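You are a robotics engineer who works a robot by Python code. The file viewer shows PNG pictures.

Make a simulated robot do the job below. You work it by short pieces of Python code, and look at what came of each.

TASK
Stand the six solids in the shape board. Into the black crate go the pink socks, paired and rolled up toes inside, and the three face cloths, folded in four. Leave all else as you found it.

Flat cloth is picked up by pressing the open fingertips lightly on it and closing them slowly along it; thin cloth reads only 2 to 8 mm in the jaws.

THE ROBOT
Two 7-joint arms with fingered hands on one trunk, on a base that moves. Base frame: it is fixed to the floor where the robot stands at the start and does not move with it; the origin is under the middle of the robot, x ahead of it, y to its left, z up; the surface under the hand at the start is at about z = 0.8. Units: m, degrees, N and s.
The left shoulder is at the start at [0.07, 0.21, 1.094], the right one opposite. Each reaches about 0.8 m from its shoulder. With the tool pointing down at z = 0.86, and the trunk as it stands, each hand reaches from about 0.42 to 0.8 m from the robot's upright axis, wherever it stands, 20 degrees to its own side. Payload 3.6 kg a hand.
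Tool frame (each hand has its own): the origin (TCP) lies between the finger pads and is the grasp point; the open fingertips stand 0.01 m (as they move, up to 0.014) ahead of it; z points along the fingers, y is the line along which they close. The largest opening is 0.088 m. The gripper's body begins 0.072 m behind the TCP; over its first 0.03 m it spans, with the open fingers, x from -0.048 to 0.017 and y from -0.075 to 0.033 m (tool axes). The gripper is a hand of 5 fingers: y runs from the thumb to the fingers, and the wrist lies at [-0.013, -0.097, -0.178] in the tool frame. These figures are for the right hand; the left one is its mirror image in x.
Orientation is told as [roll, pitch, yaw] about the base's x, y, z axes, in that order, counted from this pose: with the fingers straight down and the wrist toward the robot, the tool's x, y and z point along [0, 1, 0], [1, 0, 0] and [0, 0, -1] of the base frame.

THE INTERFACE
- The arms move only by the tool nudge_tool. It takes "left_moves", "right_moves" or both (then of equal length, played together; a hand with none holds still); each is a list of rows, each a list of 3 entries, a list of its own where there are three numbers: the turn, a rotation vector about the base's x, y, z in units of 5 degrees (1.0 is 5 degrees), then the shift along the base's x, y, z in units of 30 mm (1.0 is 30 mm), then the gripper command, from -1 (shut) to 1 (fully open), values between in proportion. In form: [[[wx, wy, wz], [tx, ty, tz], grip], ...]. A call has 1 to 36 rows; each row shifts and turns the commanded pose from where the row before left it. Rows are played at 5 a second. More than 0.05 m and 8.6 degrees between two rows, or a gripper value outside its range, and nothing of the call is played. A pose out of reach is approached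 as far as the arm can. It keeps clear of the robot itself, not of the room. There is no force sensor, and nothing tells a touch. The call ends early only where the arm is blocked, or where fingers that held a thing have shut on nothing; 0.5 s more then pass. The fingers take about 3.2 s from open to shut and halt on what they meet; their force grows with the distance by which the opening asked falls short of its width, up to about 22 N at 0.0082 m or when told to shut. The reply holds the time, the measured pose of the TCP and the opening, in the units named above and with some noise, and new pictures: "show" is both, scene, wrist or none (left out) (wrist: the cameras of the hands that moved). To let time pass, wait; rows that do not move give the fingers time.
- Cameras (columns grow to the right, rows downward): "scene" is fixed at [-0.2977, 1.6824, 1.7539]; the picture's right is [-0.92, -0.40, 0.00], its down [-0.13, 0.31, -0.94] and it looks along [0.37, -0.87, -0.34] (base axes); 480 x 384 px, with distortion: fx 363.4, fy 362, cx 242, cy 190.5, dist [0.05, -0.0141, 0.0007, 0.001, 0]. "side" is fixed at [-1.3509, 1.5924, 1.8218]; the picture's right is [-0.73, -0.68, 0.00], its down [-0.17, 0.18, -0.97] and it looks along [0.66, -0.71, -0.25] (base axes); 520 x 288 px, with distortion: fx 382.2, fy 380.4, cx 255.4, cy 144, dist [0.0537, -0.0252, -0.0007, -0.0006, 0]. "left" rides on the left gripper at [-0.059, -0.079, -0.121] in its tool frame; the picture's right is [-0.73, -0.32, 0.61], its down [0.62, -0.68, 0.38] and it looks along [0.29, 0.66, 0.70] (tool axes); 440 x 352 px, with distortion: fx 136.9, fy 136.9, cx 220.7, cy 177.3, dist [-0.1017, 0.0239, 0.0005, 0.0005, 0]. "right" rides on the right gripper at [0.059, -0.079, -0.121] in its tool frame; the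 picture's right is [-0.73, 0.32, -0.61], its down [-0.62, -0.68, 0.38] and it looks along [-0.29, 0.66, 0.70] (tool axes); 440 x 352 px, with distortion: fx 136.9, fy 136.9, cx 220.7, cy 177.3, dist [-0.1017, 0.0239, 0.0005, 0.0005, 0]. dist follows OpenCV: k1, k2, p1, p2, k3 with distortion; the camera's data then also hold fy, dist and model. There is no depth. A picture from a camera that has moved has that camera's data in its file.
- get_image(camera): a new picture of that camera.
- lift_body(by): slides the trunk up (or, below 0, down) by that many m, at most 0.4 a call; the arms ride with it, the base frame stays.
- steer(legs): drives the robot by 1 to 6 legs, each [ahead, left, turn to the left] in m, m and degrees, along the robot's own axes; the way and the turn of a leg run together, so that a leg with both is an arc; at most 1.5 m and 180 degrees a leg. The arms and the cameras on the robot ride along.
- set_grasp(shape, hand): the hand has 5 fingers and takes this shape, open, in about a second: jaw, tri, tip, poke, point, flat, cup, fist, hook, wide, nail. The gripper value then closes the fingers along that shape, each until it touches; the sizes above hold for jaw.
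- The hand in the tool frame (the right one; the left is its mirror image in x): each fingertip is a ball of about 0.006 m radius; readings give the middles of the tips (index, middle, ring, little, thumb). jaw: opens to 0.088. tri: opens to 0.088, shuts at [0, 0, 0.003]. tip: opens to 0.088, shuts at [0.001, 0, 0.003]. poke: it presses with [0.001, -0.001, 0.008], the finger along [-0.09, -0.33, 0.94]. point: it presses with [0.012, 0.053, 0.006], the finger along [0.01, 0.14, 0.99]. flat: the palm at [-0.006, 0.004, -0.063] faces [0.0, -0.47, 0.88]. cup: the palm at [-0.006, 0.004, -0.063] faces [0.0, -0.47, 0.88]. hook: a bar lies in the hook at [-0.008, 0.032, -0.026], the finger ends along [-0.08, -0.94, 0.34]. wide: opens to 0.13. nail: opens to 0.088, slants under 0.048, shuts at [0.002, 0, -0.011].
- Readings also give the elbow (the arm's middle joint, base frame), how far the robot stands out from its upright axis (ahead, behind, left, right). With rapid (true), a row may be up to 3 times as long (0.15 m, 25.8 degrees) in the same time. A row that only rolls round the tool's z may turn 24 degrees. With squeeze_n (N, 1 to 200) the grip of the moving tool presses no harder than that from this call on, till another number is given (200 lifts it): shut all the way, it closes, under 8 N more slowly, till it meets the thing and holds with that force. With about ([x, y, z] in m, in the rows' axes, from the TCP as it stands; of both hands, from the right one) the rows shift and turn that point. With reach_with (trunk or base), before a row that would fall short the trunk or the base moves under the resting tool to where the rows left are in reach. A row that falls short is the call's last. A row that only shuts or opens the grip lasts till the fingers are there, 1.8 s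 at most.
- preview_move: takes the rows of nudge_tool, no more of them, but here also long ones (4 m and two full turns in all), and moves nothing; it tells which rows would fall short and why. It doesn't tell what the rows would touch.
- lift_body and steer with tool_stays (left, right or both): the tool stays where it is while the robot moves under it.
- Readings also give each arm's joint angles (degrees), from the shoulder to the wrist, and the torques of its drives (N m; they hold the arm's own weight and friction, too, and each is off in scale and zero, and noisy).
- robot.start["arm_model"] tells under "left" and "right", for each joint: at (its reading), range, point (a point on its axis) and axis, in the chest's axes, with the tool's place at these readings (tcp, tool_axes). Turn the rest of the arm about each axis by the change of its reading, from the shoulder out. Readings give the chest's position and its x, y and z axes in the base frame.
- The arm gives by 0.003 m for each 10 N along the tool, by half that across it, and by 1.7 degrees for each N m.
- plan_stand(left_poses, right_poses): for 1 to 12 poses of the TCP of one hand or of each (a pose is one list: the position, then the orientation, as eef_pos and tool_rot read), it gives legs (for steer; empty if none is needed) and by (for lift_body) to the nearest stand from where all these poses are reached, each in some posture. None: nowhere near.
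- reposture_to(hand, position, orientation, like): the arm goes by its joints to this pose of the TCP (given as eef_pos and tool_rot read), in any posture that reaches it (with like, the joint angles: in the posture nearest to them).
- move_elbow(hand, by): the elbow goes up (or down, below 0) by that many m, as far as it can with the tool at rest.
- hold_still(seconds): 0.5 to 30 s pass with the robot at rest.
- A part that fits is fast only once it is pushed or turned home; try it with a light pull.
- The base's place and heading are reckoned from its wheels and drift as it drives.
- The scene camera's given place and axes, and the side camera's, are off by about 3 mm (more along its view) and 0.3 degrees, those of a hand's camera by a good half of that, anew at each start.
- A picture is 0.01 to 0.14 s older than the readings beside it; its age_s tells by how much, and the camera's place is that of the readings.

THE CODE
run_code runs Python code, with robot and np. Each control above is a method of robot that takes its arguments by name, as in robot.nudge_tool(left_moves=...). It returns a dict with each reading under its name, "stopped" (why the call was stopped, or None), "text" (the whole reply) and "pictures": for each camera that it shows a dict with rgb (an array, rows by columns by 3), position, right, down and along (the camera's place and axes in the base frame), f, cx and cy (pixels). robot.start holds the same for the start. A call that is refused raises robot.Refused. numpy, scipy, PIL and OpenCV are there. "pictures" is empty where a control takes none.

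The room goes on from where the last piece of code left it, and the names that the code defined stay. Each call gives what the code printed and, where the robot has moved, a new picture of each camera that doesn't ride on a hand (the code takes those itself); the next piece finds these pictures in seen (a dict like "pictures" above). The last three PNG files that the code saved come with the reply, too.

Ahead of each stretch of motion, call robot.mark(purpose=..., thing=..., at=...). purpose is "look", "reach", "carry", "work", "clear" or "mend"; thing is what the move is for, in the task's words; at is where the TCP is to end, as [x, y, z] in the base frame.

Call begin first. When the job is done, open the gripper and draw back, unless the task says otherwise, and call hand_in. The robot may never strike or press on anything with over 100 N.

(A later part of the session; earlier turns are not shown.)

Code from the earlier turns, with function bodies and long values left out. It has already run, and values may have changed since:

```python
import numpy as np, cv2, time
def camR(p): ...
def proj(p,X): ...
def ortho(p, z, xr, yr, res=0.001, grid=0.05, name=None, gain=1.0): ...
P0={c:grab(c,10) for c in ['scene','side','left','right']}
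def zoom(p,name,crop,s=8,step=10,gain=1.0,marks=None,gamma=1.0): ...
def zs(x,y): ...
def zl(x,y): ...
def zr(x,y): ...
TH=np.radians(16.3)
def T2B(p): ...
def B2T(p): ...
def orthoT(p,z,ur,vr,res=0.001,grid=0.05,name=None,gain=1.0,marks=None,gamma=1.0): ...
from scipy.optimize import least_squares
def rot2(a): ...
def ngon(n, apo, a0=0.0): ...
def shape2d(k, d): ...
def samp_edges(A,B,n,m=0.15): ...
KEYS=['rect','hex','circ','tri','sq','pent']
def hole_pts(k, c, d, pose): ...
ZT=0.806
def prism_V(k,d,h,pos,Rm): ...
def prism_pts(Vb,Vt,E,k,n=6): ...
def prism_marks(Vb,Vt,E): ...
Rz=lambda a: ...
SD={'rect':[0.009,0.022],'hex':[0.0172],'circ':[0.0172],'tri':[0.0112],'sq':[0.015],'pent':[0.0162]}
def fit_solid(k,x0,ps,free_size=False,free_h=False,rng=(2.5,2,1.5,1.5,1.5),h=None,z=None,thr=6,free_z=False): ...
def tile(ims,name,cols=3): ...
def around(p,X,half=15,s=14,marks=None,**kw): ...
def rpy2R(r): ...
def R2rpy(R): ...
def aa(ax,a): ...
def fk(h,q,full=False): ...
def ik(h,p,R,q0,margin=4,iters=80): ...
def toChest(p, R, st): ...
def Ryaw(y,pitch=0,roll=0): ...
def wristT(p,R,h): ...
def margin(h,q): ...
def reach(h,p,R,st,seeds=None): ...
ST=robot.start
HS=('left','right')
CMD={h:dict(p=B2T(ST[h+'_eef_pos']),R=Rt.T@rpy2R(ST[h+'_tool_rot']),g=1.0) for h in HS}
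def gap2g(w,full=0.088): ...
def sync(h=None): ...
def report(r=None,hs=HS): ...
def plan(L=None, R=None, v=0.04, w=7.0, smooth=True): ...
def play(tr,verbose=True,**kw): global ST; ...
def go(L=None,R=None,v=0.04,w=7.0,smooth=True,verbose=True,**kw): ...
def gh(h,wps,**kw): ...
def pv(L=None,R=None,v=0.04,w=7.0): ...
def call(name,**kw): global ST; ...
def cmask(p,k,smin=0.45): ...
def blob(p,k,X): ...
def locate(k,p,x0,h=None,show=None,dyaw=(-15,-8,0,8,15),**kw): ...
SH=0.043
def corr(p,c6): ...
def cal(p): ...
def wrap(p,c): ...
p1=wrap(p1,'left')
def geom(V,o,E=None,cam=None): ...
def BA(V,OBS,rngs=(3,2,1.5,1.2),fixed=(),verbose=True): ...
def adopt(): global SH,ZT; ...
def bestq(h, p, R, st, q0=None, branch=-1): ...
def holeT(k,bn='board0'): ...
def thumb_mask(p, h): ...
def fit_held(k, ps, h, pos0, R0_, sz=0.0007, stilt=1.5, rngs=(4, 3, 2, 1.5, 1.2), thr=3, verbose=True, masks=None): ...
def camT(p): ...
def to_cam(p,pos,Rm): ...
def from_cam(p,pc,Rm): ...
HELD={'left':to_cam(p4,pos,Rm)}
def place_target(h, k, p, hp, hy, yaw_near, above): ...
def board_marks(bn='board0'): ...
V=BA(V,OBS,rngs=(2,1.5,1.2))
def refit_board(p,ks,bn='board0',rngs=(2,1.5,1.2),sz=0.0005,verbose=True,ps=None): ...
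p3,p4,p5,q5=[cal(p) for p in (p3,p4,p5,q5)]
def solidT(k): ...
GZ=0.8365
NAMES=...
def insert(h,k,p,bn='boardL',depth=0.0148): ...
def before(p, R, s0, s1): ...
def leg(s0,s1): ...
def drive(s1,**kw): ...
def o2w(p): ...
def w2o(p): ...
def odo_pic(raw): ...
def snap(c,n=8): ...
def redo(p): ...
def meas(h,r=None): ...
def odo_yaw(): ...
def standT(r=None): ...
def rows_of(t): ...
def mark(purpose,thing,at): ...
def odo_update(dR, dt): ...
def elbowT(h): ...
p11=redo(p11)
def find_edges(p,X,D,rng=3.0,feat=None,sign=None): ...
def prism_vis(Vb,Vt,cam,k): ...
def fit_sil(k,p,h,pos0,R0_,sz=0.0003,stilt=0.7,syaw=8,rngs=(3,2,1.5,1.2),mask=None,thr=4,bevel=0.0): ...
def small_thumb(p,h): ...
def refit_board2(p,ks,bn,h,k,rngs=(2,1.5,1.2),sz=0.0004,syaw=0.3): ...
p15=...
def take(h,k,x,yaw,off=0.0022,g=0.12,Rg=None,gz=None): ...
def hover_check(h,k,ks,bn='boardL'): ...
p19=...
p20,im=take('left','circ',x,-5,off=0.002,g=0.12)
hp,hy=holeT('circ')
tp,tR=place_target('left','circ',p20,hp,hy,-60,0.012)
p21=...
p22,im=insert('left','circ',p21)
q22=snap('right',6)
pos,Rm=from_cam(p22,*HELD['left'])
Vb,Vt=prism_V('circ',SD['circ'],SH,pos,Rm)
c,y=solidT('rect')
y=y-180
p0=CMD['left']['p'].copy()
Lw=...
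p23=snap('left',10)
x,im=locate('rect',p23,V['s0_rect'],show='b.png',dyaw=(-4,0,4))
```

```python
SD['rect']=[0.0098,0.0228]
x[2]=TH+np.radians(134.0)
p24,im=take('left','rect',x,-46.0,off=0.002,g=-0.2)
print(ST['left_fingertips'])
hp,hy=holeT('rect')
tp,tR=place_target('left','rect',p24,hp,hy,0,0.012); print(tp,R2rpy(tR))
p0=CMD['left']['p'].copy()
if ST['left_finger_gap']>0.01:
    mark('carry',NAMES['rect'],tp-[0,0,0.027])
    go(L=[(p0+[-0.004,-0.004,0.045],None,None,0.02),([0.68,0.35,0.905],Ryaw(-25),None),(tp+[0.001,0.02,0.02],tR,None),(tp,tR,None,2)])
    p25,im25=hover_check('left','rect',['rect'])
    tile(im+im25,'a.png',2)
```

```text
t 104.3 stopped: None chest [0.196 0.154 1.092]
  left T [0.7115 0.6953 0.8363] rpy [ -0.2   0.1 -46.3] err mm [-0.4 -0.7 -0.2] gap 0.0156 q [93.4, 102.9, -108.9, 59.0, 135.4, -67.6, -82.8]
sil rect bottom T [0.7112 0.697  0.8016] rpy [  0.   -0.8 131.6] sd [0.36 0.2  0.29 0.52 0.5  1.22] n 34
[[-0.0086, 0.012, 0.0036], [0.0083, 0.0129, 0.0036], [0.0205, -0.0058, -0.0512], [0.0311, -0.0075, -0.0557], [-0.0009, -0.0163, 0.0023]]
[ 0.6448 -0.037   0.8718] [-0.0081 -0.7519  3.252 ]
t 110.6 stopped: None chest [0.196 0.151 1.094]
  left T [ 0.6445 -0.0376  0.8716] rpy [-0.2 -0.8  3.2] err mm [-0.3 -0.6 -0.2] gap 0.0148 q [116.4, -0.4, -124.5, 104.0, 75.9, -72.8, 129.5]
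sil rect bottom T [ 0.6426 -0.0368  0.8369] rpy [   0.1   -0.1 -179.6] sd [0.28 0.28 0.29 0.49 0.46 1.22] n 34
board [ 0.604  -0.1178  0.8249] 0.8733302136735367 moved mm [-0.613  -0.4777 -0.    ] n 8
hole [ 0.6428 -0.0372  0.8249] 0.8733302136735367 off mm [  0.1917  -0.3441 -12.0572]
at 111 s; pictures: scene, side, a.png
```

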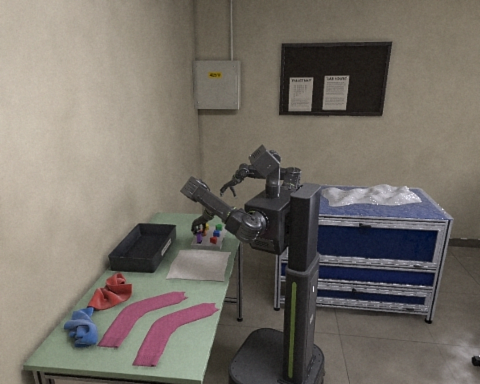

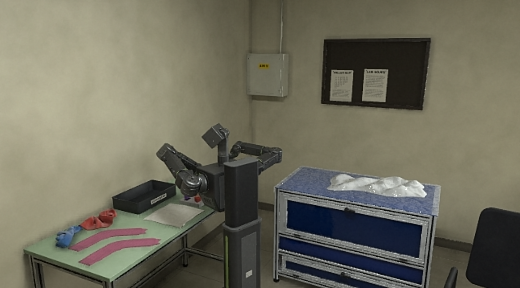

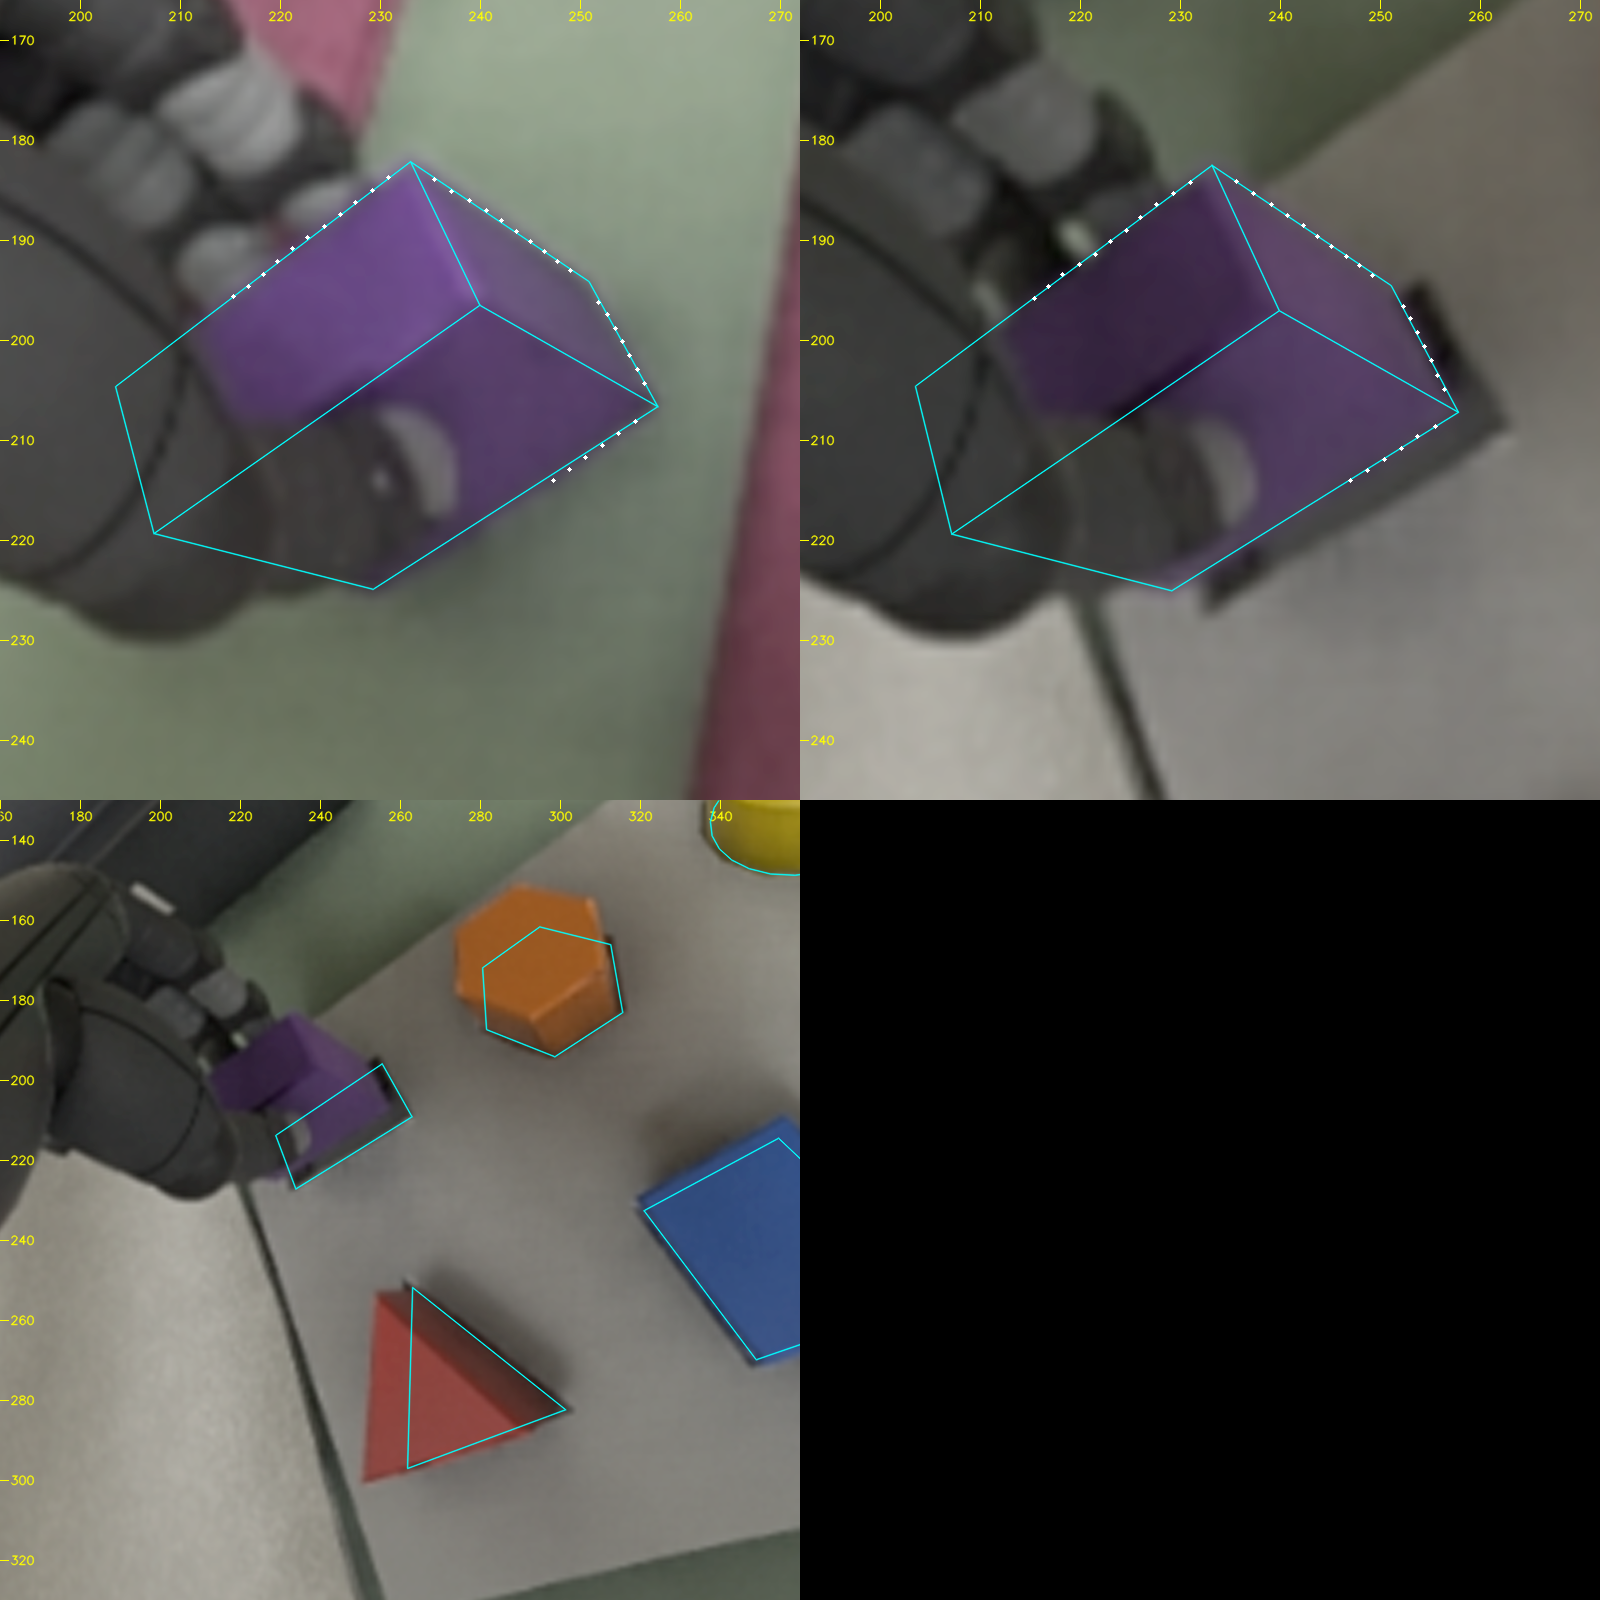

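```python
p26,im=insert('left','rect',p25)
im.append(zoom(p26,None,(160,130,360,330),4,20,marks=board_marks('boardL'),gamma=0.8))
tile(im,'a.png',2)
orthoT(p23,ZT+0.004,(0.40,1.03),(0.22,0.86),0.0006,0.05,'b.png',gamma=0.8)
s26=snap('scene',10)
orthoT(s26,ZT+0.004,(0.40,1.03),(0.22,0.86),0.0006,0.05,'c.png',gamma=0.8);
```

```text
corr [ 0.1533 -0.3825 -8.056 ] [ 0.0765 -0.8314  3.7333]
t 112.6 stopped: None chest [0.196 0.151 1.093]
  left T [ 0.6447 -0.0382  0.8453] rpy [-0.1 -0.8  3.7] err mm [-0.2 -0.8  0.4] gap 0.0148 q [112.4, -1.3, -125.5, 102.6, 72.8, -73.2, 131.5]
bottom by hand [ 0.6428 -0.0374  0.8106] hole [ 0.6428 -0.0372  0.8249]
at 113 s; pictures: scene, side, a.png, b.png, c.png
```

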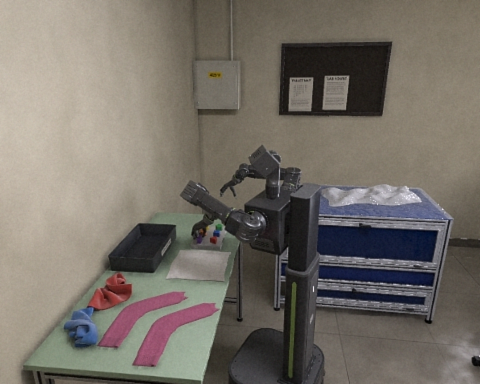

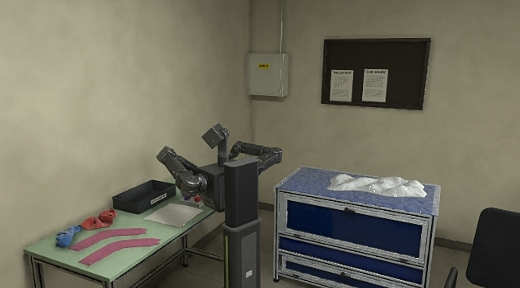

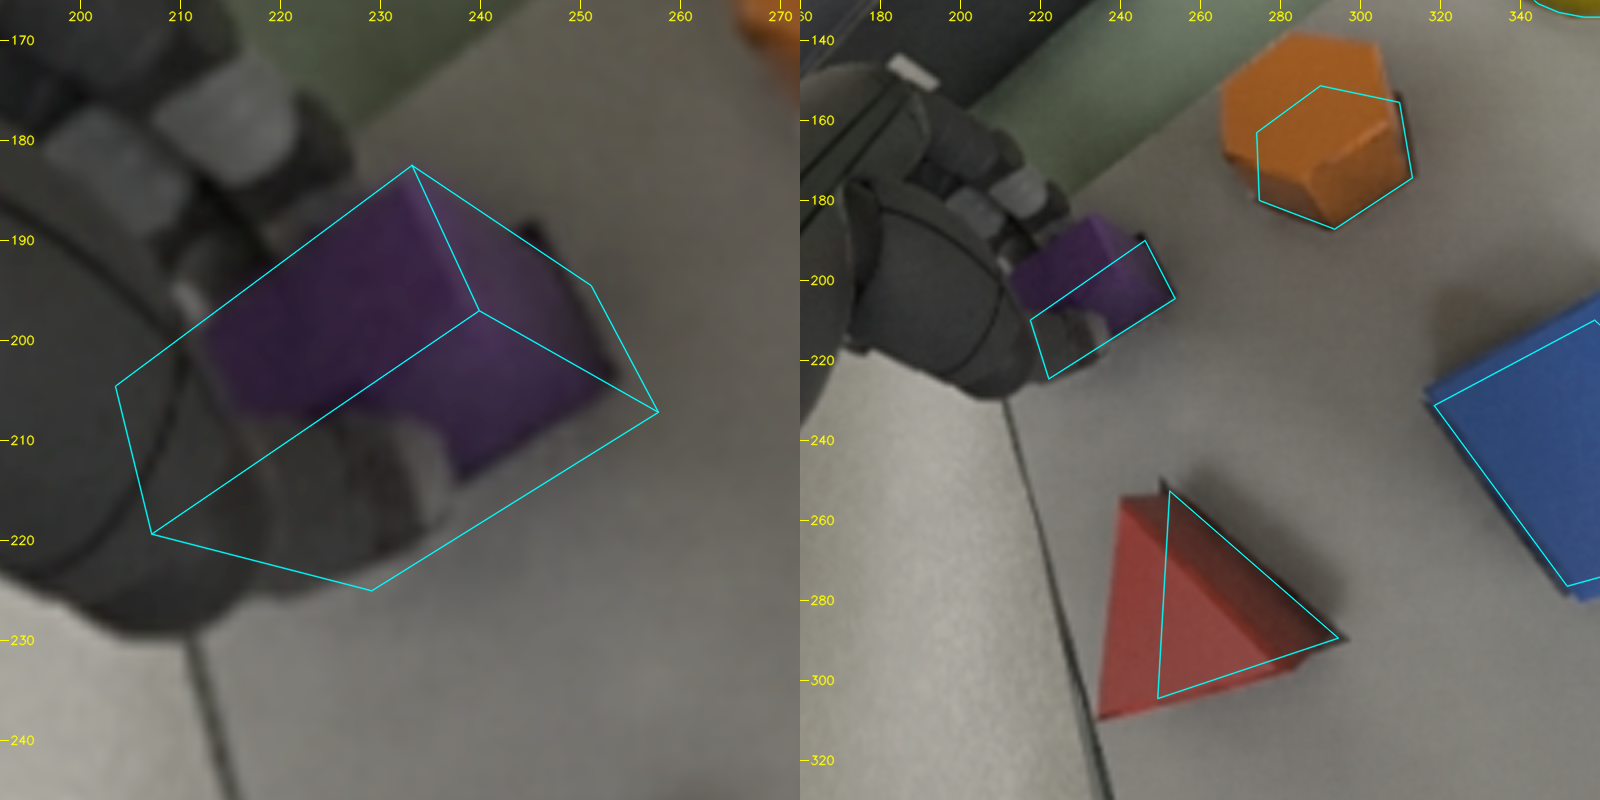

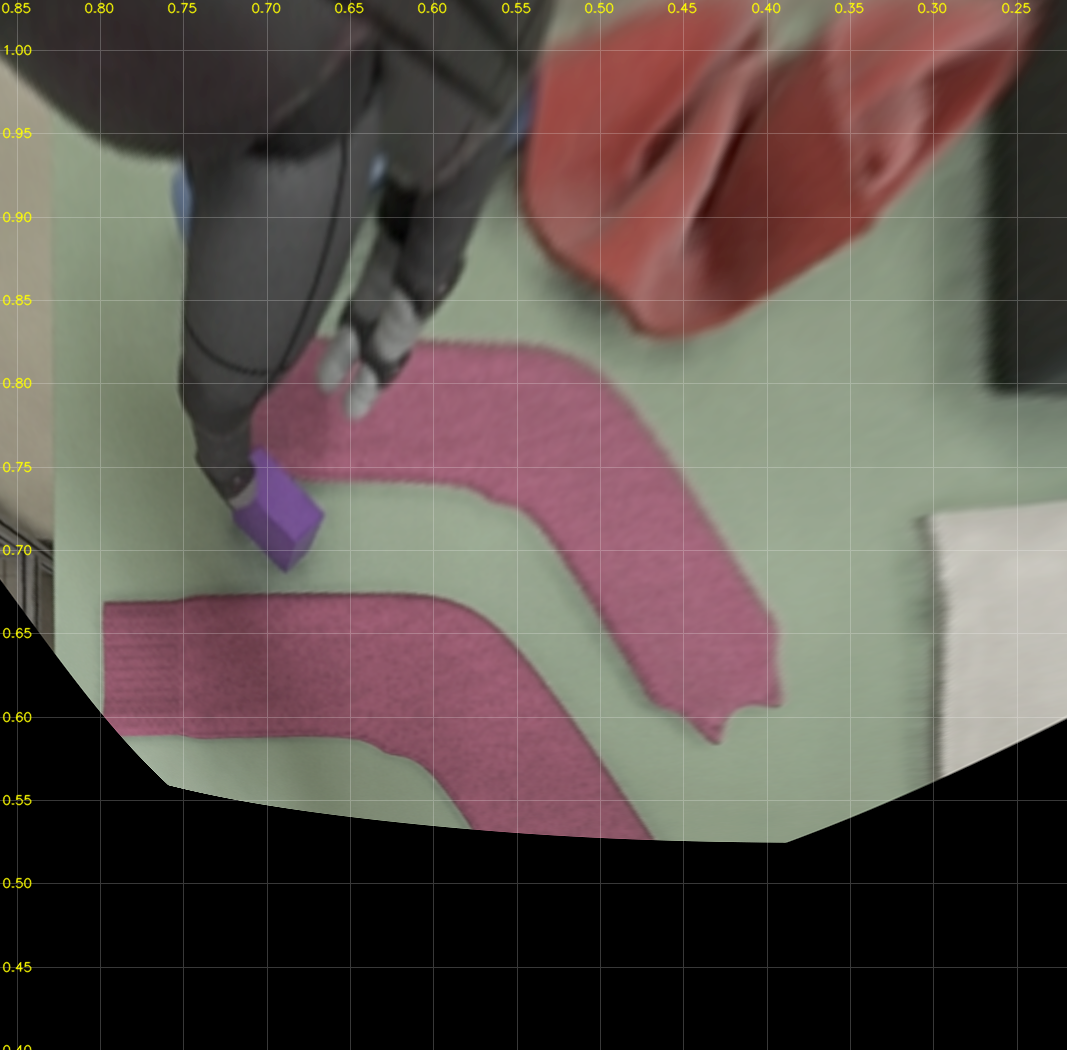

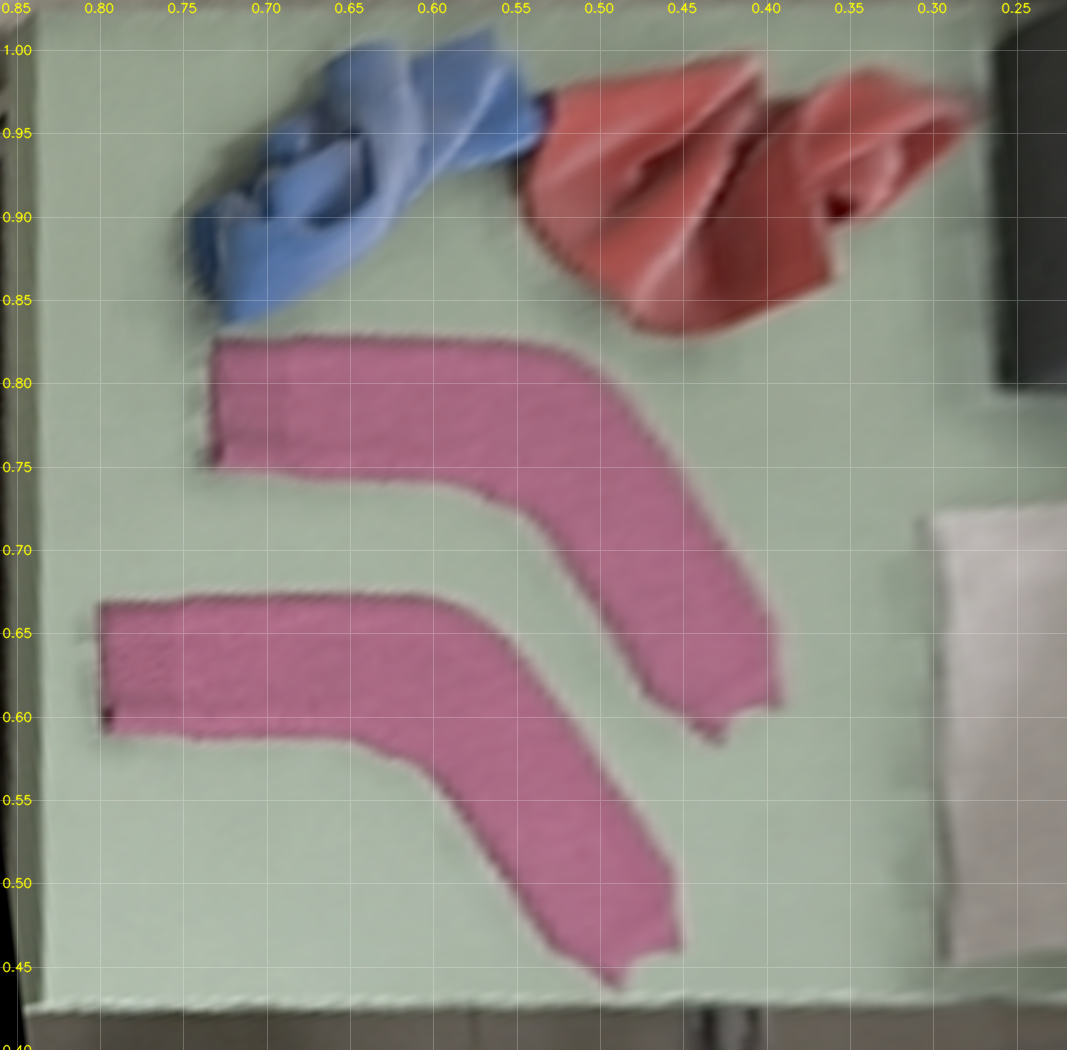

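```python
def Rp(yaw,pitch=0,roll=0): return Ryaw(yaw,pitch,roll)
tasks=[('left','cF-90',[0.787,0.71,0.815],Rp(-90)),('left','cF-50',[0.787,0.71,0.815],Rp(-50)),('left','cF0',[0.787,0.71,0.815],Rp(0)),('left','cN-90',[0.63,0.776,0.82],Rp(-90)),
('right','tF',[0.62,0.425,0.815],Rp(36)),('right','tN',[0.47,0.485,0.815],Rp(36)),('right','tN-25',[0.47,0.485,0.815],Rp(36,-25)),('right','tN+45',[0.53,0.53,0.84],Rp(36,45)),
('right','heel+45',[0.62,0.60,0.85],Rp(65,45)),('right','leg',[0.63,0.70,0.85],Rp(90,-25)),('right','leg+45',[0.63,0.76,0.85],Rp(90,45))]
for st in [(0.17,0.55,-5,1.15),(0.15,0.58,-10,1.2),(0.12,0.58,-10,1.12),(0.15,0.52,10,1.2),(0.18,0.6,0,1.25),(0.12,0.65,-20,1.15)]:
    print(st,[(n,int(bestq(h,p,R,st)[0])) for h,n,p,R in tasks])
```

```text
(0.17, 0.55, -5, 1.15) [('cF-90', 15), ('cF-50', 25), ('cF0', 27), ('cN-90', 25), ('tF', 25), ('tN', -99), ('tN-25', -99), ('tN+45', 15), ('heel+45', 3), ('leg', 31), ('leg+45', -99)]
(0.15, 0.58, -10, 1.2) [('cF-90', 15), ('cF-50', 28), ('cF0', 29), ('cN-90', 32), ('tF', 25), ('tN', 14), ('tN-25', 15), ('tN+45', 15), ('heel+45', 3), ('leg', 23), ('leg+45', -99)]
(0.12, 0.58, -10, 1.12) [('cF-90', 8), ('cF-50', 25), ('cF0', 28), ('cN-90', 25), ('tF', 26), ('tN', 8), ('tN-25', 6), ('tN+45', 15), ('heel+45', -99), ('leg', 20), ('leg+45', -99)]
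(0.15, 0.52, 10, 1.2) [('cF-90', -99), ('cF-50', 26), ('cF0', 36), ('cN-90', 25), ('tF', 26), ('tN', 6), ('tN-25', 8), ('tN+45', 15), ('heel+45', 15), ('leg', 42), ('leg+45', -99)]
(0.18, 0.6, 0, 1.25) [('cF-90', -99), ('cF-50', 35), ('cF0', 34), ('cN-90', 30), ('tF', 35), ('tN', 12), ('tN-25', 17), ('tN+45', 15), ('heel+45', 15), ('leg', 42), ('leg+45', -99)]
(0.12, 0.65, -20, 1.15) [('cF-90', 25), ('cF-50', 25), ('cF0', 26), ('cN-90', 33), ('tF', 27), ('tN', 15), ('tN-25', 17), ('tN+45', 15), ('heel+45', -99), ('leg', 15), ('leg+45', -99)]
at 113 s; pictures: none, as the robot has not moved
```

```python
sB=np.array([0.115,0.61,-12.]); s0=standT(); print(s0)
p0=CMD['left']['p'].copy()
pl,Rl=before([0.775,0.70,0.92],Rp(-80),s0,sB)
pr,Rr=before([0.61,0.42,1.0],Rp(36),s0,sB)
print(pl,R2rpy(Rl),pr,R2rpy(Rr))
Lw=[(p0+[0,0,0.05],None,None,0.02),([0.72,0.07,0.93],Rp(-40),None),(pl-[0.04,0,0],Rl,None)]
r=pv(L=Lw)
qR=bestq('right',pr,Rr,(s0[0],s0[1],s0[2],1.19)); print(qR)
```

```text
[  0.1985   0.1543 -20.2098]
[0.8646 0.1491 0.92  ] [  0.       0.     -88.2098] [ 0.6613 -0.1045  1.    ] [ 0.      0.     27.7902]
17 rows: every row is in reach
left fingertips at the last pose, as now bent (base frame): [[0.742, 0.353, 0.917], [0.757, 0.358, 0.917], [0.764, 0.377, 0.975], [0.773, 0.381, 0.979], [0.741, 0.382, 0.918]]
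(np.float64(26.588919457507664), array([ 86.9792,  44.732 , -88.5171, 106.9056,  77.3614, -54.4111,  17.4967]))
at 113 s; pictures: scene, side
```

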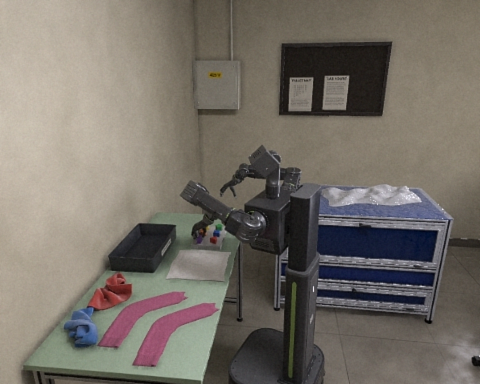

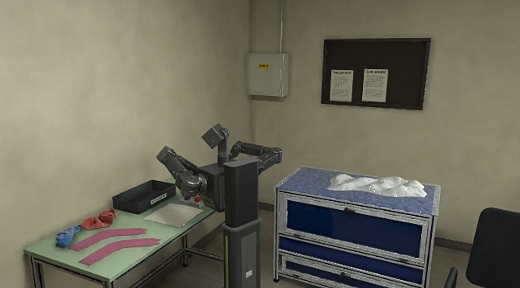

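```python
mark('clear',NAMES['rect'],p0+[0,0,0.05])
go(L=[(None,None,-0.2)],verbose=False)
mark('reach','pink socks',[0.787,0.71,0.815])
go(L=Lw)
p27=snap('left',10)
mk=[]
for k in KEYS:
    hp=T2B(holeT(k)[0]); Vb,Vt=prism_V(k,SD[k],SH,hp-[0,0,0.016],Rz(V['board0'][3])); mk.append(np.vstack([Vt,Vt[:1]]))
u,v=proj(p27,V['board0'][:3]).astype(int)
zoom(p27,'a.png',(u-50,max(v-50,0),u+50,max(v-50,0)+100),9,marks=mk,gamma=0.8)
call('set_grasp',shape='jaw',hand='left'); CMD['left']['g']=1.0
call('lift_body',by=0.10); sync(); report()
drive(sB)
```

```text
t 118.9 stopped: None chest [0.197 0.152 1.093]
  left T [0.8243 0.1494 0.9201] rpy [ -0.3  -0.3 -88.3] err mm [-0.3  0.3  0.1] gap 0.034 q [99.4, 48.3, -103.9, 78.4, 124.8, -57.0, -48.4]
t 121.6 stopped: None chest [0.197 0.152 1.194]
  left T [0.8239 0.1494 1.0195] rpy [ -0.2  -0.3 -88.3] err mm [0. 0. 0.] gap 0.0804 q [100.3, 48.2, -105.7, 78.5, 125.8, -56.2, -48.9]
  right T [ 0.5415 -0.3939  1.0585] rpy [  0.2  -0.1 -15.1] err mm [0. 0. 0.] gap 0.0876 q [119.7, 82.1, -114.7, 106.5, -97.8, 58.4, -158.0]
stand [  0.1136   0.5937 -11.6098] None
t 125.0 stopped: None chest [0.111 0.589 1.193]
  left T [0.7321 0.6719 1.0205] rpy [ -0.2  -0.3 -80.3] err mm [0. 0. 0.] gap 0.0804 q [100.4, 48.2, -105.6, 78.5, 125.8, -56.4, -48.8]
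  right T [0.5273 0.0947 1.06  ] rpy [ 0.2 -0.2 -7.2] err mm [0. 0. 0.] gap 0.0876 q [119.9, 82.1, -114.6, 106.5, -97.7, 58.5, -158.1]
at 125 s; pictures: scene, side, a.png
```

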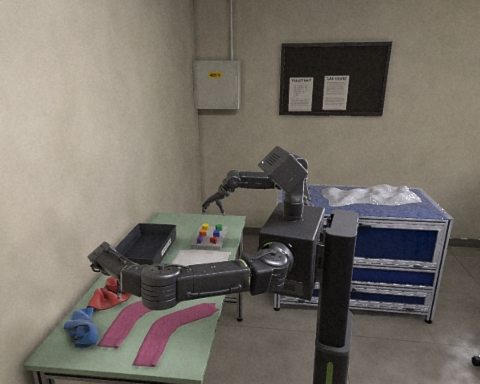

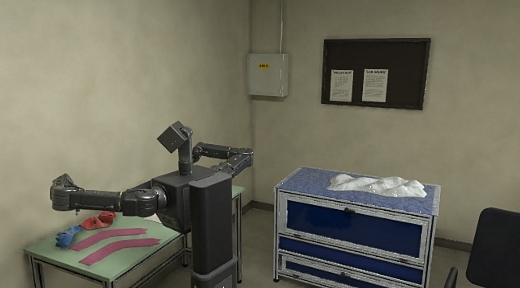

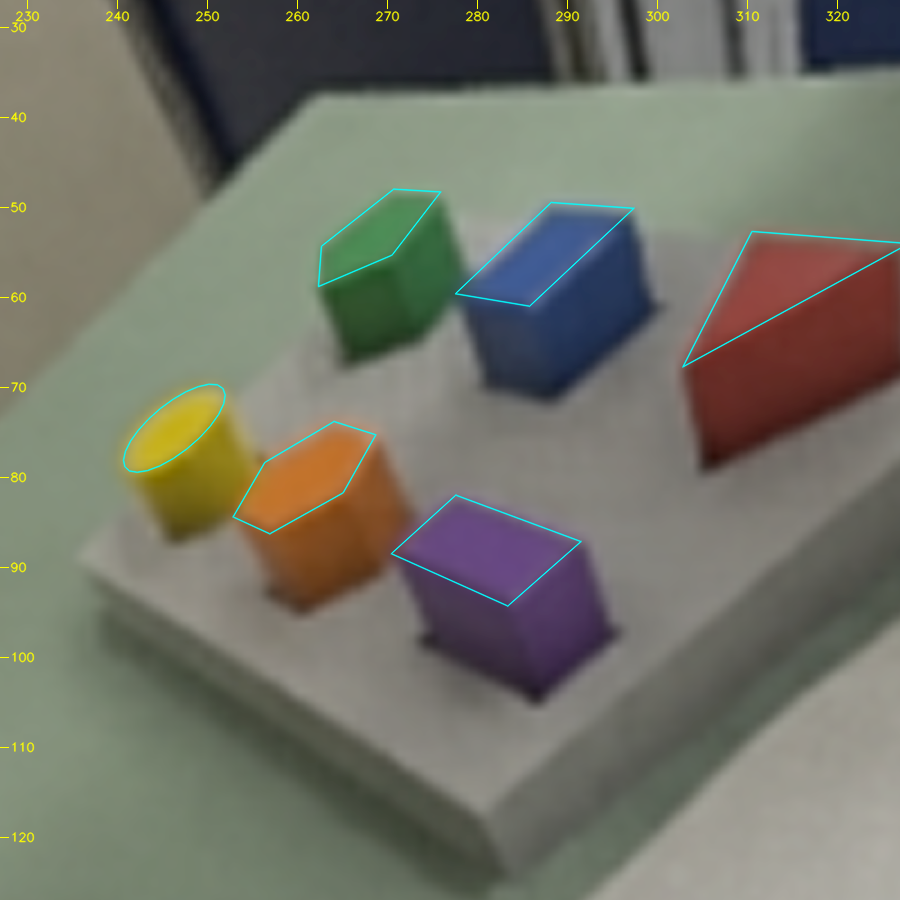

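```python
LM=dict(tab=np.array([0.428,0.0,0.828,0.0]),brd=np.array([0.0800,0.1185]),crate=np.array([0.907,0.072,0.0,0.111,0.191,0.880]))
def lm_lines(LM):
    a,b,c,d=LM['tab']; L={}
    L['front']=np.array([[a+b*-0.42,-0.42,ZT],[a+b*0.80,0.80,ZT]])
    L['left']=np.array([[0.45,c+d*-0.25,ZT],[1.0,c+d*0.3,ZT]])
    bc=B2T(V['board0'][:3]); R=rot2(V['board0'][3]-TH); hu,hv=LM['brd']
    C=[np.r_[bc[:2]+R@[su*hu,sv*hv],bc[2]] for su,sv in ((1,1),(1,-1),(-1,-1),(-1,1))]
    for i in range(4): L['b%d'%i]=np.array([C[i],C[(i+1)%4]])
    cu,cv,ya,hu,hv,z=LM['crate']; R=rot2(ya)
    C=[np.r_[np.array([cu,cv])+R@[su*hu,sv*hv],z] for su,sv in ((1,1),(1,-1),(-1,-1),(-1,1))]
    for i in range(4): L['c%d'%i]=np.array([C[i],C[(i+1)%4]])
    return L
def lm_pts(LM,names=None):
    Ps=[];Ds=[];N=[]
    for k,l in lm_lines(LM).items():
        if names and k not in names: continue
        n=int(max(8,np.linalg.norm(l[1]-l[0])/0.02)); a,b=samp_edges(T2B(l[0]),T2B(l[1]),{'front':60,'left':25}.get(k,10),0.08); Ps.append(a);Ds.append(b);N+=[k]*len(a)
    return np.vstack(Ps),np.vstack(Ds),np.array(N)
def lm_marks(): return [T2B(np.linspace(l[0],l[1],30)) for l in lm_lines(LM).values()]
def handmask(h):
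    poly=np.array([[0,148],[60,150],[105,168],[150,150],[180,143],[215,155],[230,175],[230,200],[252,230],[252,256],[215,250],[172,222],[142,258],[140,300],[95,352],[0,352]])
    if h=='right': poly[:,0]=441-poly[:,0]
    m=np.zeros((352,440),np.uint8); cv2.fillPoly(m,[poly],1); return m>0
def lm_obs(p,LM,rg,names=None):
    X,D,N=lm_pts(LM,names); e,n,w=find_edges(p,X,D,rg); uv=proj(p,X)
    c=(X-p['position'])@camR(p).T; ok=(w>5)&(np.hypot(c[:,0],c[:,1])<2.2*c[:,2])
    if p['cam'] in HS:
        jj=np.clip(np.round(uv).astype(int),0,[439,351]); ok&=~handmask(p['cam'])[jj[:,1],jj[:,0]]
    return e,n,ok
old=[cal(P0['left']),cal(P0['right']),cal(p1),cal(p5),cal(q5),p11,p15,p19,p23,p27,cal(P0['scene'])]
x=np.concatenate([LM['tab'],LM['brd'],LM['crate']]); x0=x.copy()
un=lambda x:dict(tab=x[:4],brd=x[4:6],crate=x[6:])
for rg in (4,3,2,1.5):
    ob=[lm_obs(p,un(x),rg) for p in old]; s=0.4*max(1,rg/1.5)
    def f(x):
        X=lm_pts(un(x))[0]; r=np.concatenate([np.where(ok,((proj(p,X)-e)*n).sum(1),0) for p,(e,n,ok) in zip(old,ob)])
        return np.r_[np.sign(r)*np.sqrt(np.log1p((r/s)**2)),(x-x0)/0.01]
    x=least_squares(f,x,x_scale=0.001).x
LM=un(x); print(LM)
pL=snap('left',8); pR=snap('right',8)
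tile([zoom(p,None,(0,0,440,352),2,40,marks=lm_marks(),gamma=0.8) for p in (p15,old[1],pL,pR)],'a.png',2)
```

```text
{'tab': array([ 0.4349, -0.014 ,  0.8303,  0.008 ]), 'brd': array([0.0806, 0.1206]), 'crate': array([0.909 , 0.0736, 0.0077, 0.1102, 0.1933, 0.8792])}
code3:17: RuntimeWarning: invalid value encountered in cast
  else: cv2.polylines(out,[np.round(uv*16).astype(np.int32)],False,(0,255,255),1,cv2.LINE_AA,4)
at 131 s; pictures: a.png
```

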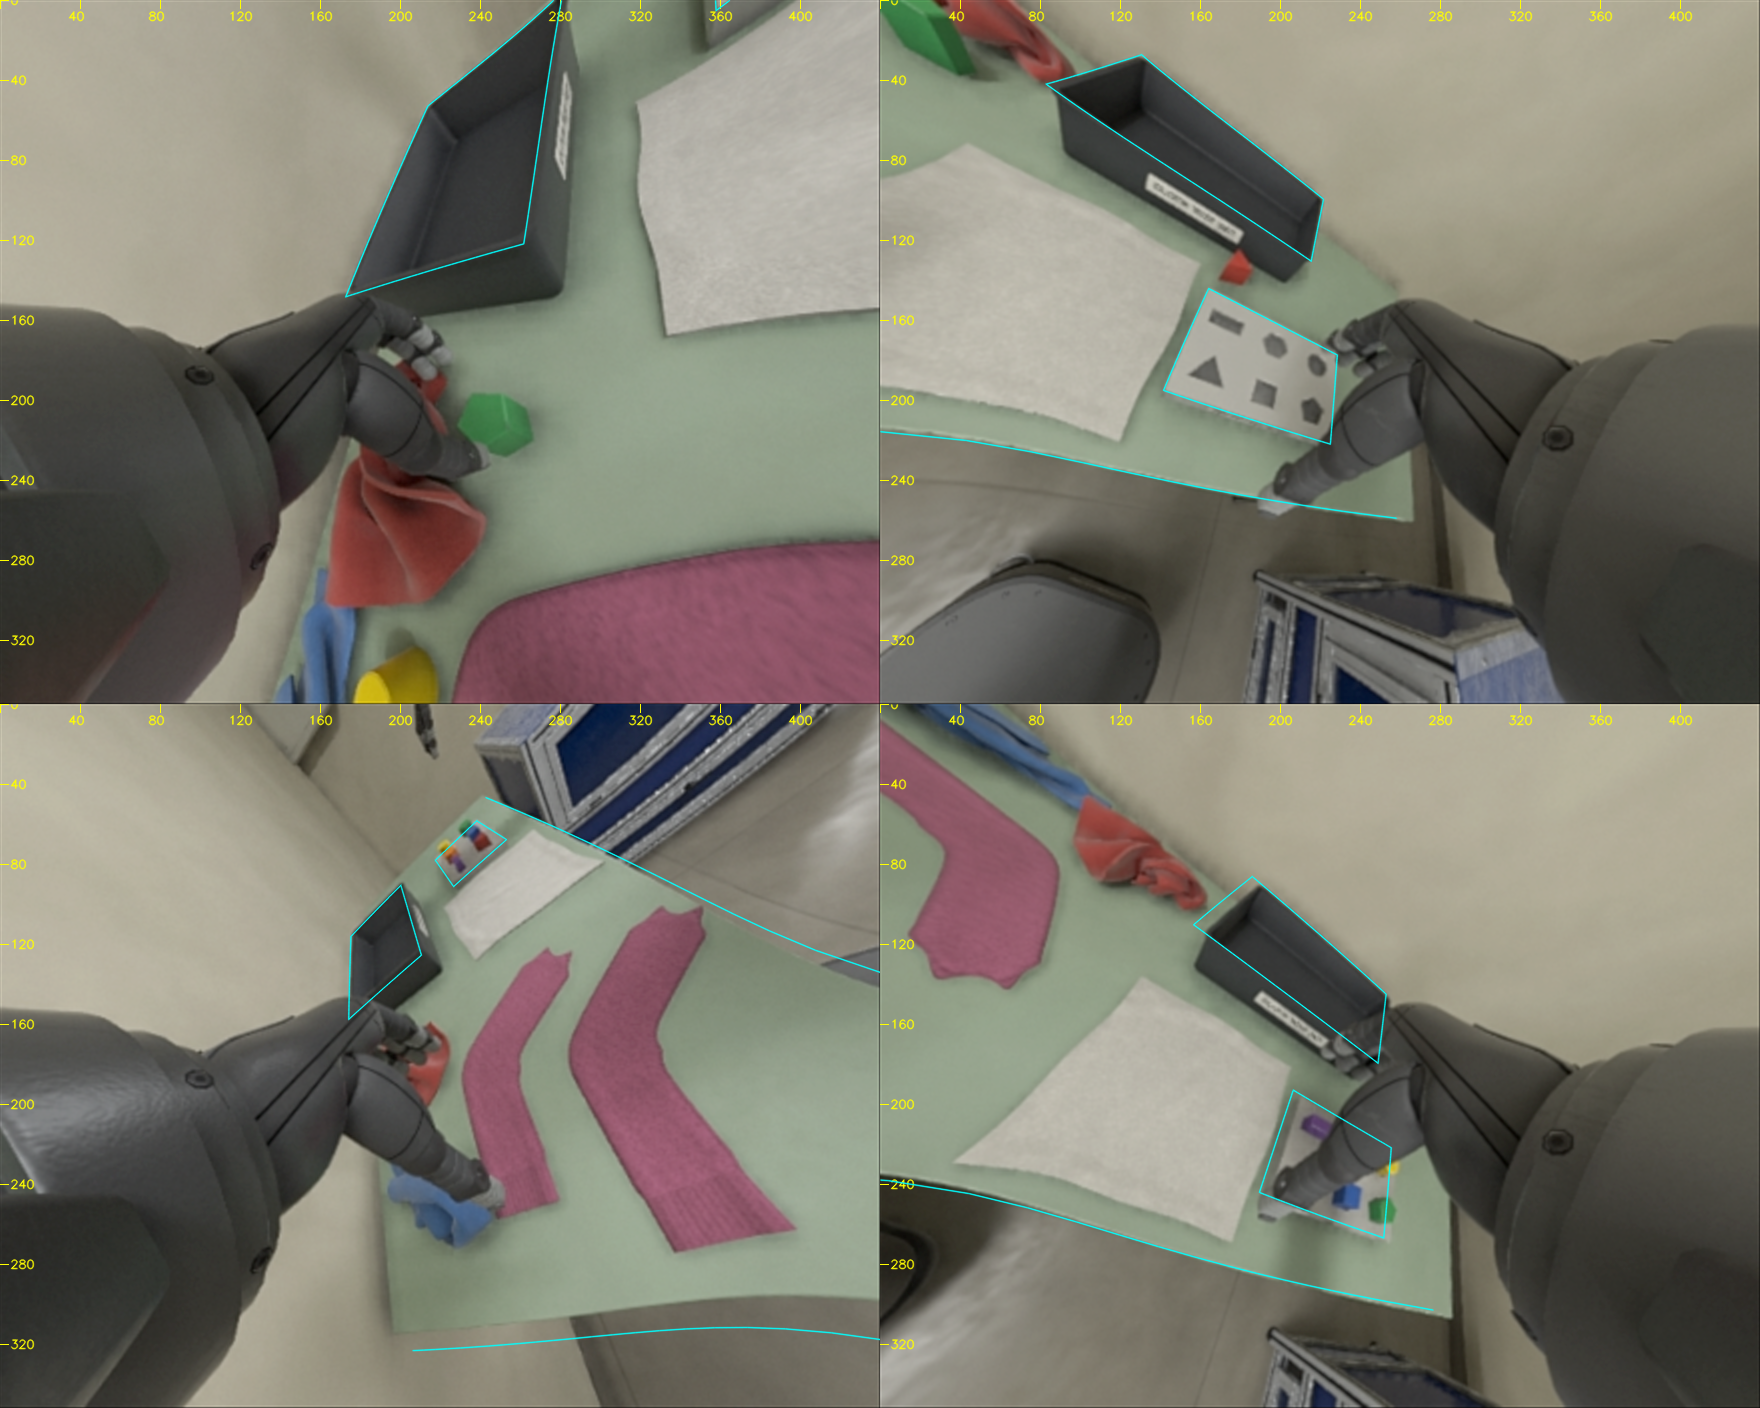

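```python
def moved(p,x,c):
    dR=Rz(x[2]); q=dict(p); q['position']=dR@(p['position']-c)+c+[x[0],x[1],0]
    for k in ('right','down','along'): q[k]=dR@p[k]
    return q
def register(ps,coarse=0.03,apply=True):
    c=T2B([*standT()[:2],0]); X,D,N=lm_pts(LM); x=np.zeros(3)
    if coarse:
        Gs=[]
        for p in ps:
            g=cv2.GaussianBlur(p['f32'],(0,0),1.2); gx=cv2.Sobel(g,cv2.CV_32F,1,0)/8; gy=cv2.Sobel(g,cv2.CV_32F,0,1)/8; Gs.append((gx,gy,handmask(p['cam'])))
        best=(-1,None)
        for a in np.radians([-1.5,-0.75,0,0.75,1.5]):
          for du in np.arange(-coarse,coarse+1e-6,0.004):
            for dv in np.arange(-coarse,coarse+1e-6,0.004):
                sc=0
                for p,(gx,gy,m) in zip(ps,Gs):
                    q=moved(p,[du,dv,a],c); uv=proj(q,X); t=proj(q,X+D*1e-3)-uv; t/=np.linalg.norm(t,axis=1,keepdims=True)+1e-9
                    ok=(uv[:,0]>1)&(uv[:,0]<438)&(uv[:,1]>1)&(uv[:,1]<350); j=np.round(uv[ok]).astype(int); t=t[ok]
                    g=np.linalg.norm(gx[j[:,1],j[:,0]]*-t[:,1:]+gy[j[:,1],j[:,0]]*t[:,:1],axis=1)*~m[j[:,1],j[:,0]]
                    sc+=np.minimum(g,15).sum()
                if sc>best[0]: best=(sc,[du,dv,a])
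        x=np.array(best[1])
    for rg in (4,3,2,1.5):
        ob=[lm_obs(moved(p,x,c),LM,rg) for p in ps]; s=0.4*max(1,rg/1.5)
        def f(x):
            r=np.concatenate([np.where(ok,((proj(moved(p,x,c),X)-e)*n).sum(1),0) for p,(e,n,ok) in zip(ps,ob)])
            return np.r_[np.sign(r)*np.sqrt(np.log1p((r/s)**2)),x/[0.03,0.03,0.03]]
        r=least_squares(f,x,x_scale=0.001); x=r.x
    print('register dT',B2T([x[0],x[1],0])*1000,np.degrees(x[2]),'n',[int(o[2].sum()) for o in ob],'rms',np.std(r.fun[r.fun!=0]))
    if apply:
        dR=Rz(x[2]); odo_update(dR,c-dR@c+[x[0],x[1],0])
import warnings; warnings.filterwarnings('ignore')
register([pL,pR]); pL,pR=redo(pL),redo(pR)
tile([zoom(p,None,(0,0,440,352),2,40,marks=lm_marks(),gamma=0.8) for p in (pL,pR)],'a.png',2)
orthoT(pL,ZT+0.004,(0.40,1.03),(0.22,0.86),0.0006,0.05,'b.png',gamma=0.8);
```

```text
register dT [-8.663   6.3671  0.    ] 0.9075377698451612 n [137, 80] rms 0.819070182045158
ODO yaw 1.0977563189445316 stand [  0.1049   0.6001 -10.7022]
at 131 s; pictures: a.png, b.png
```

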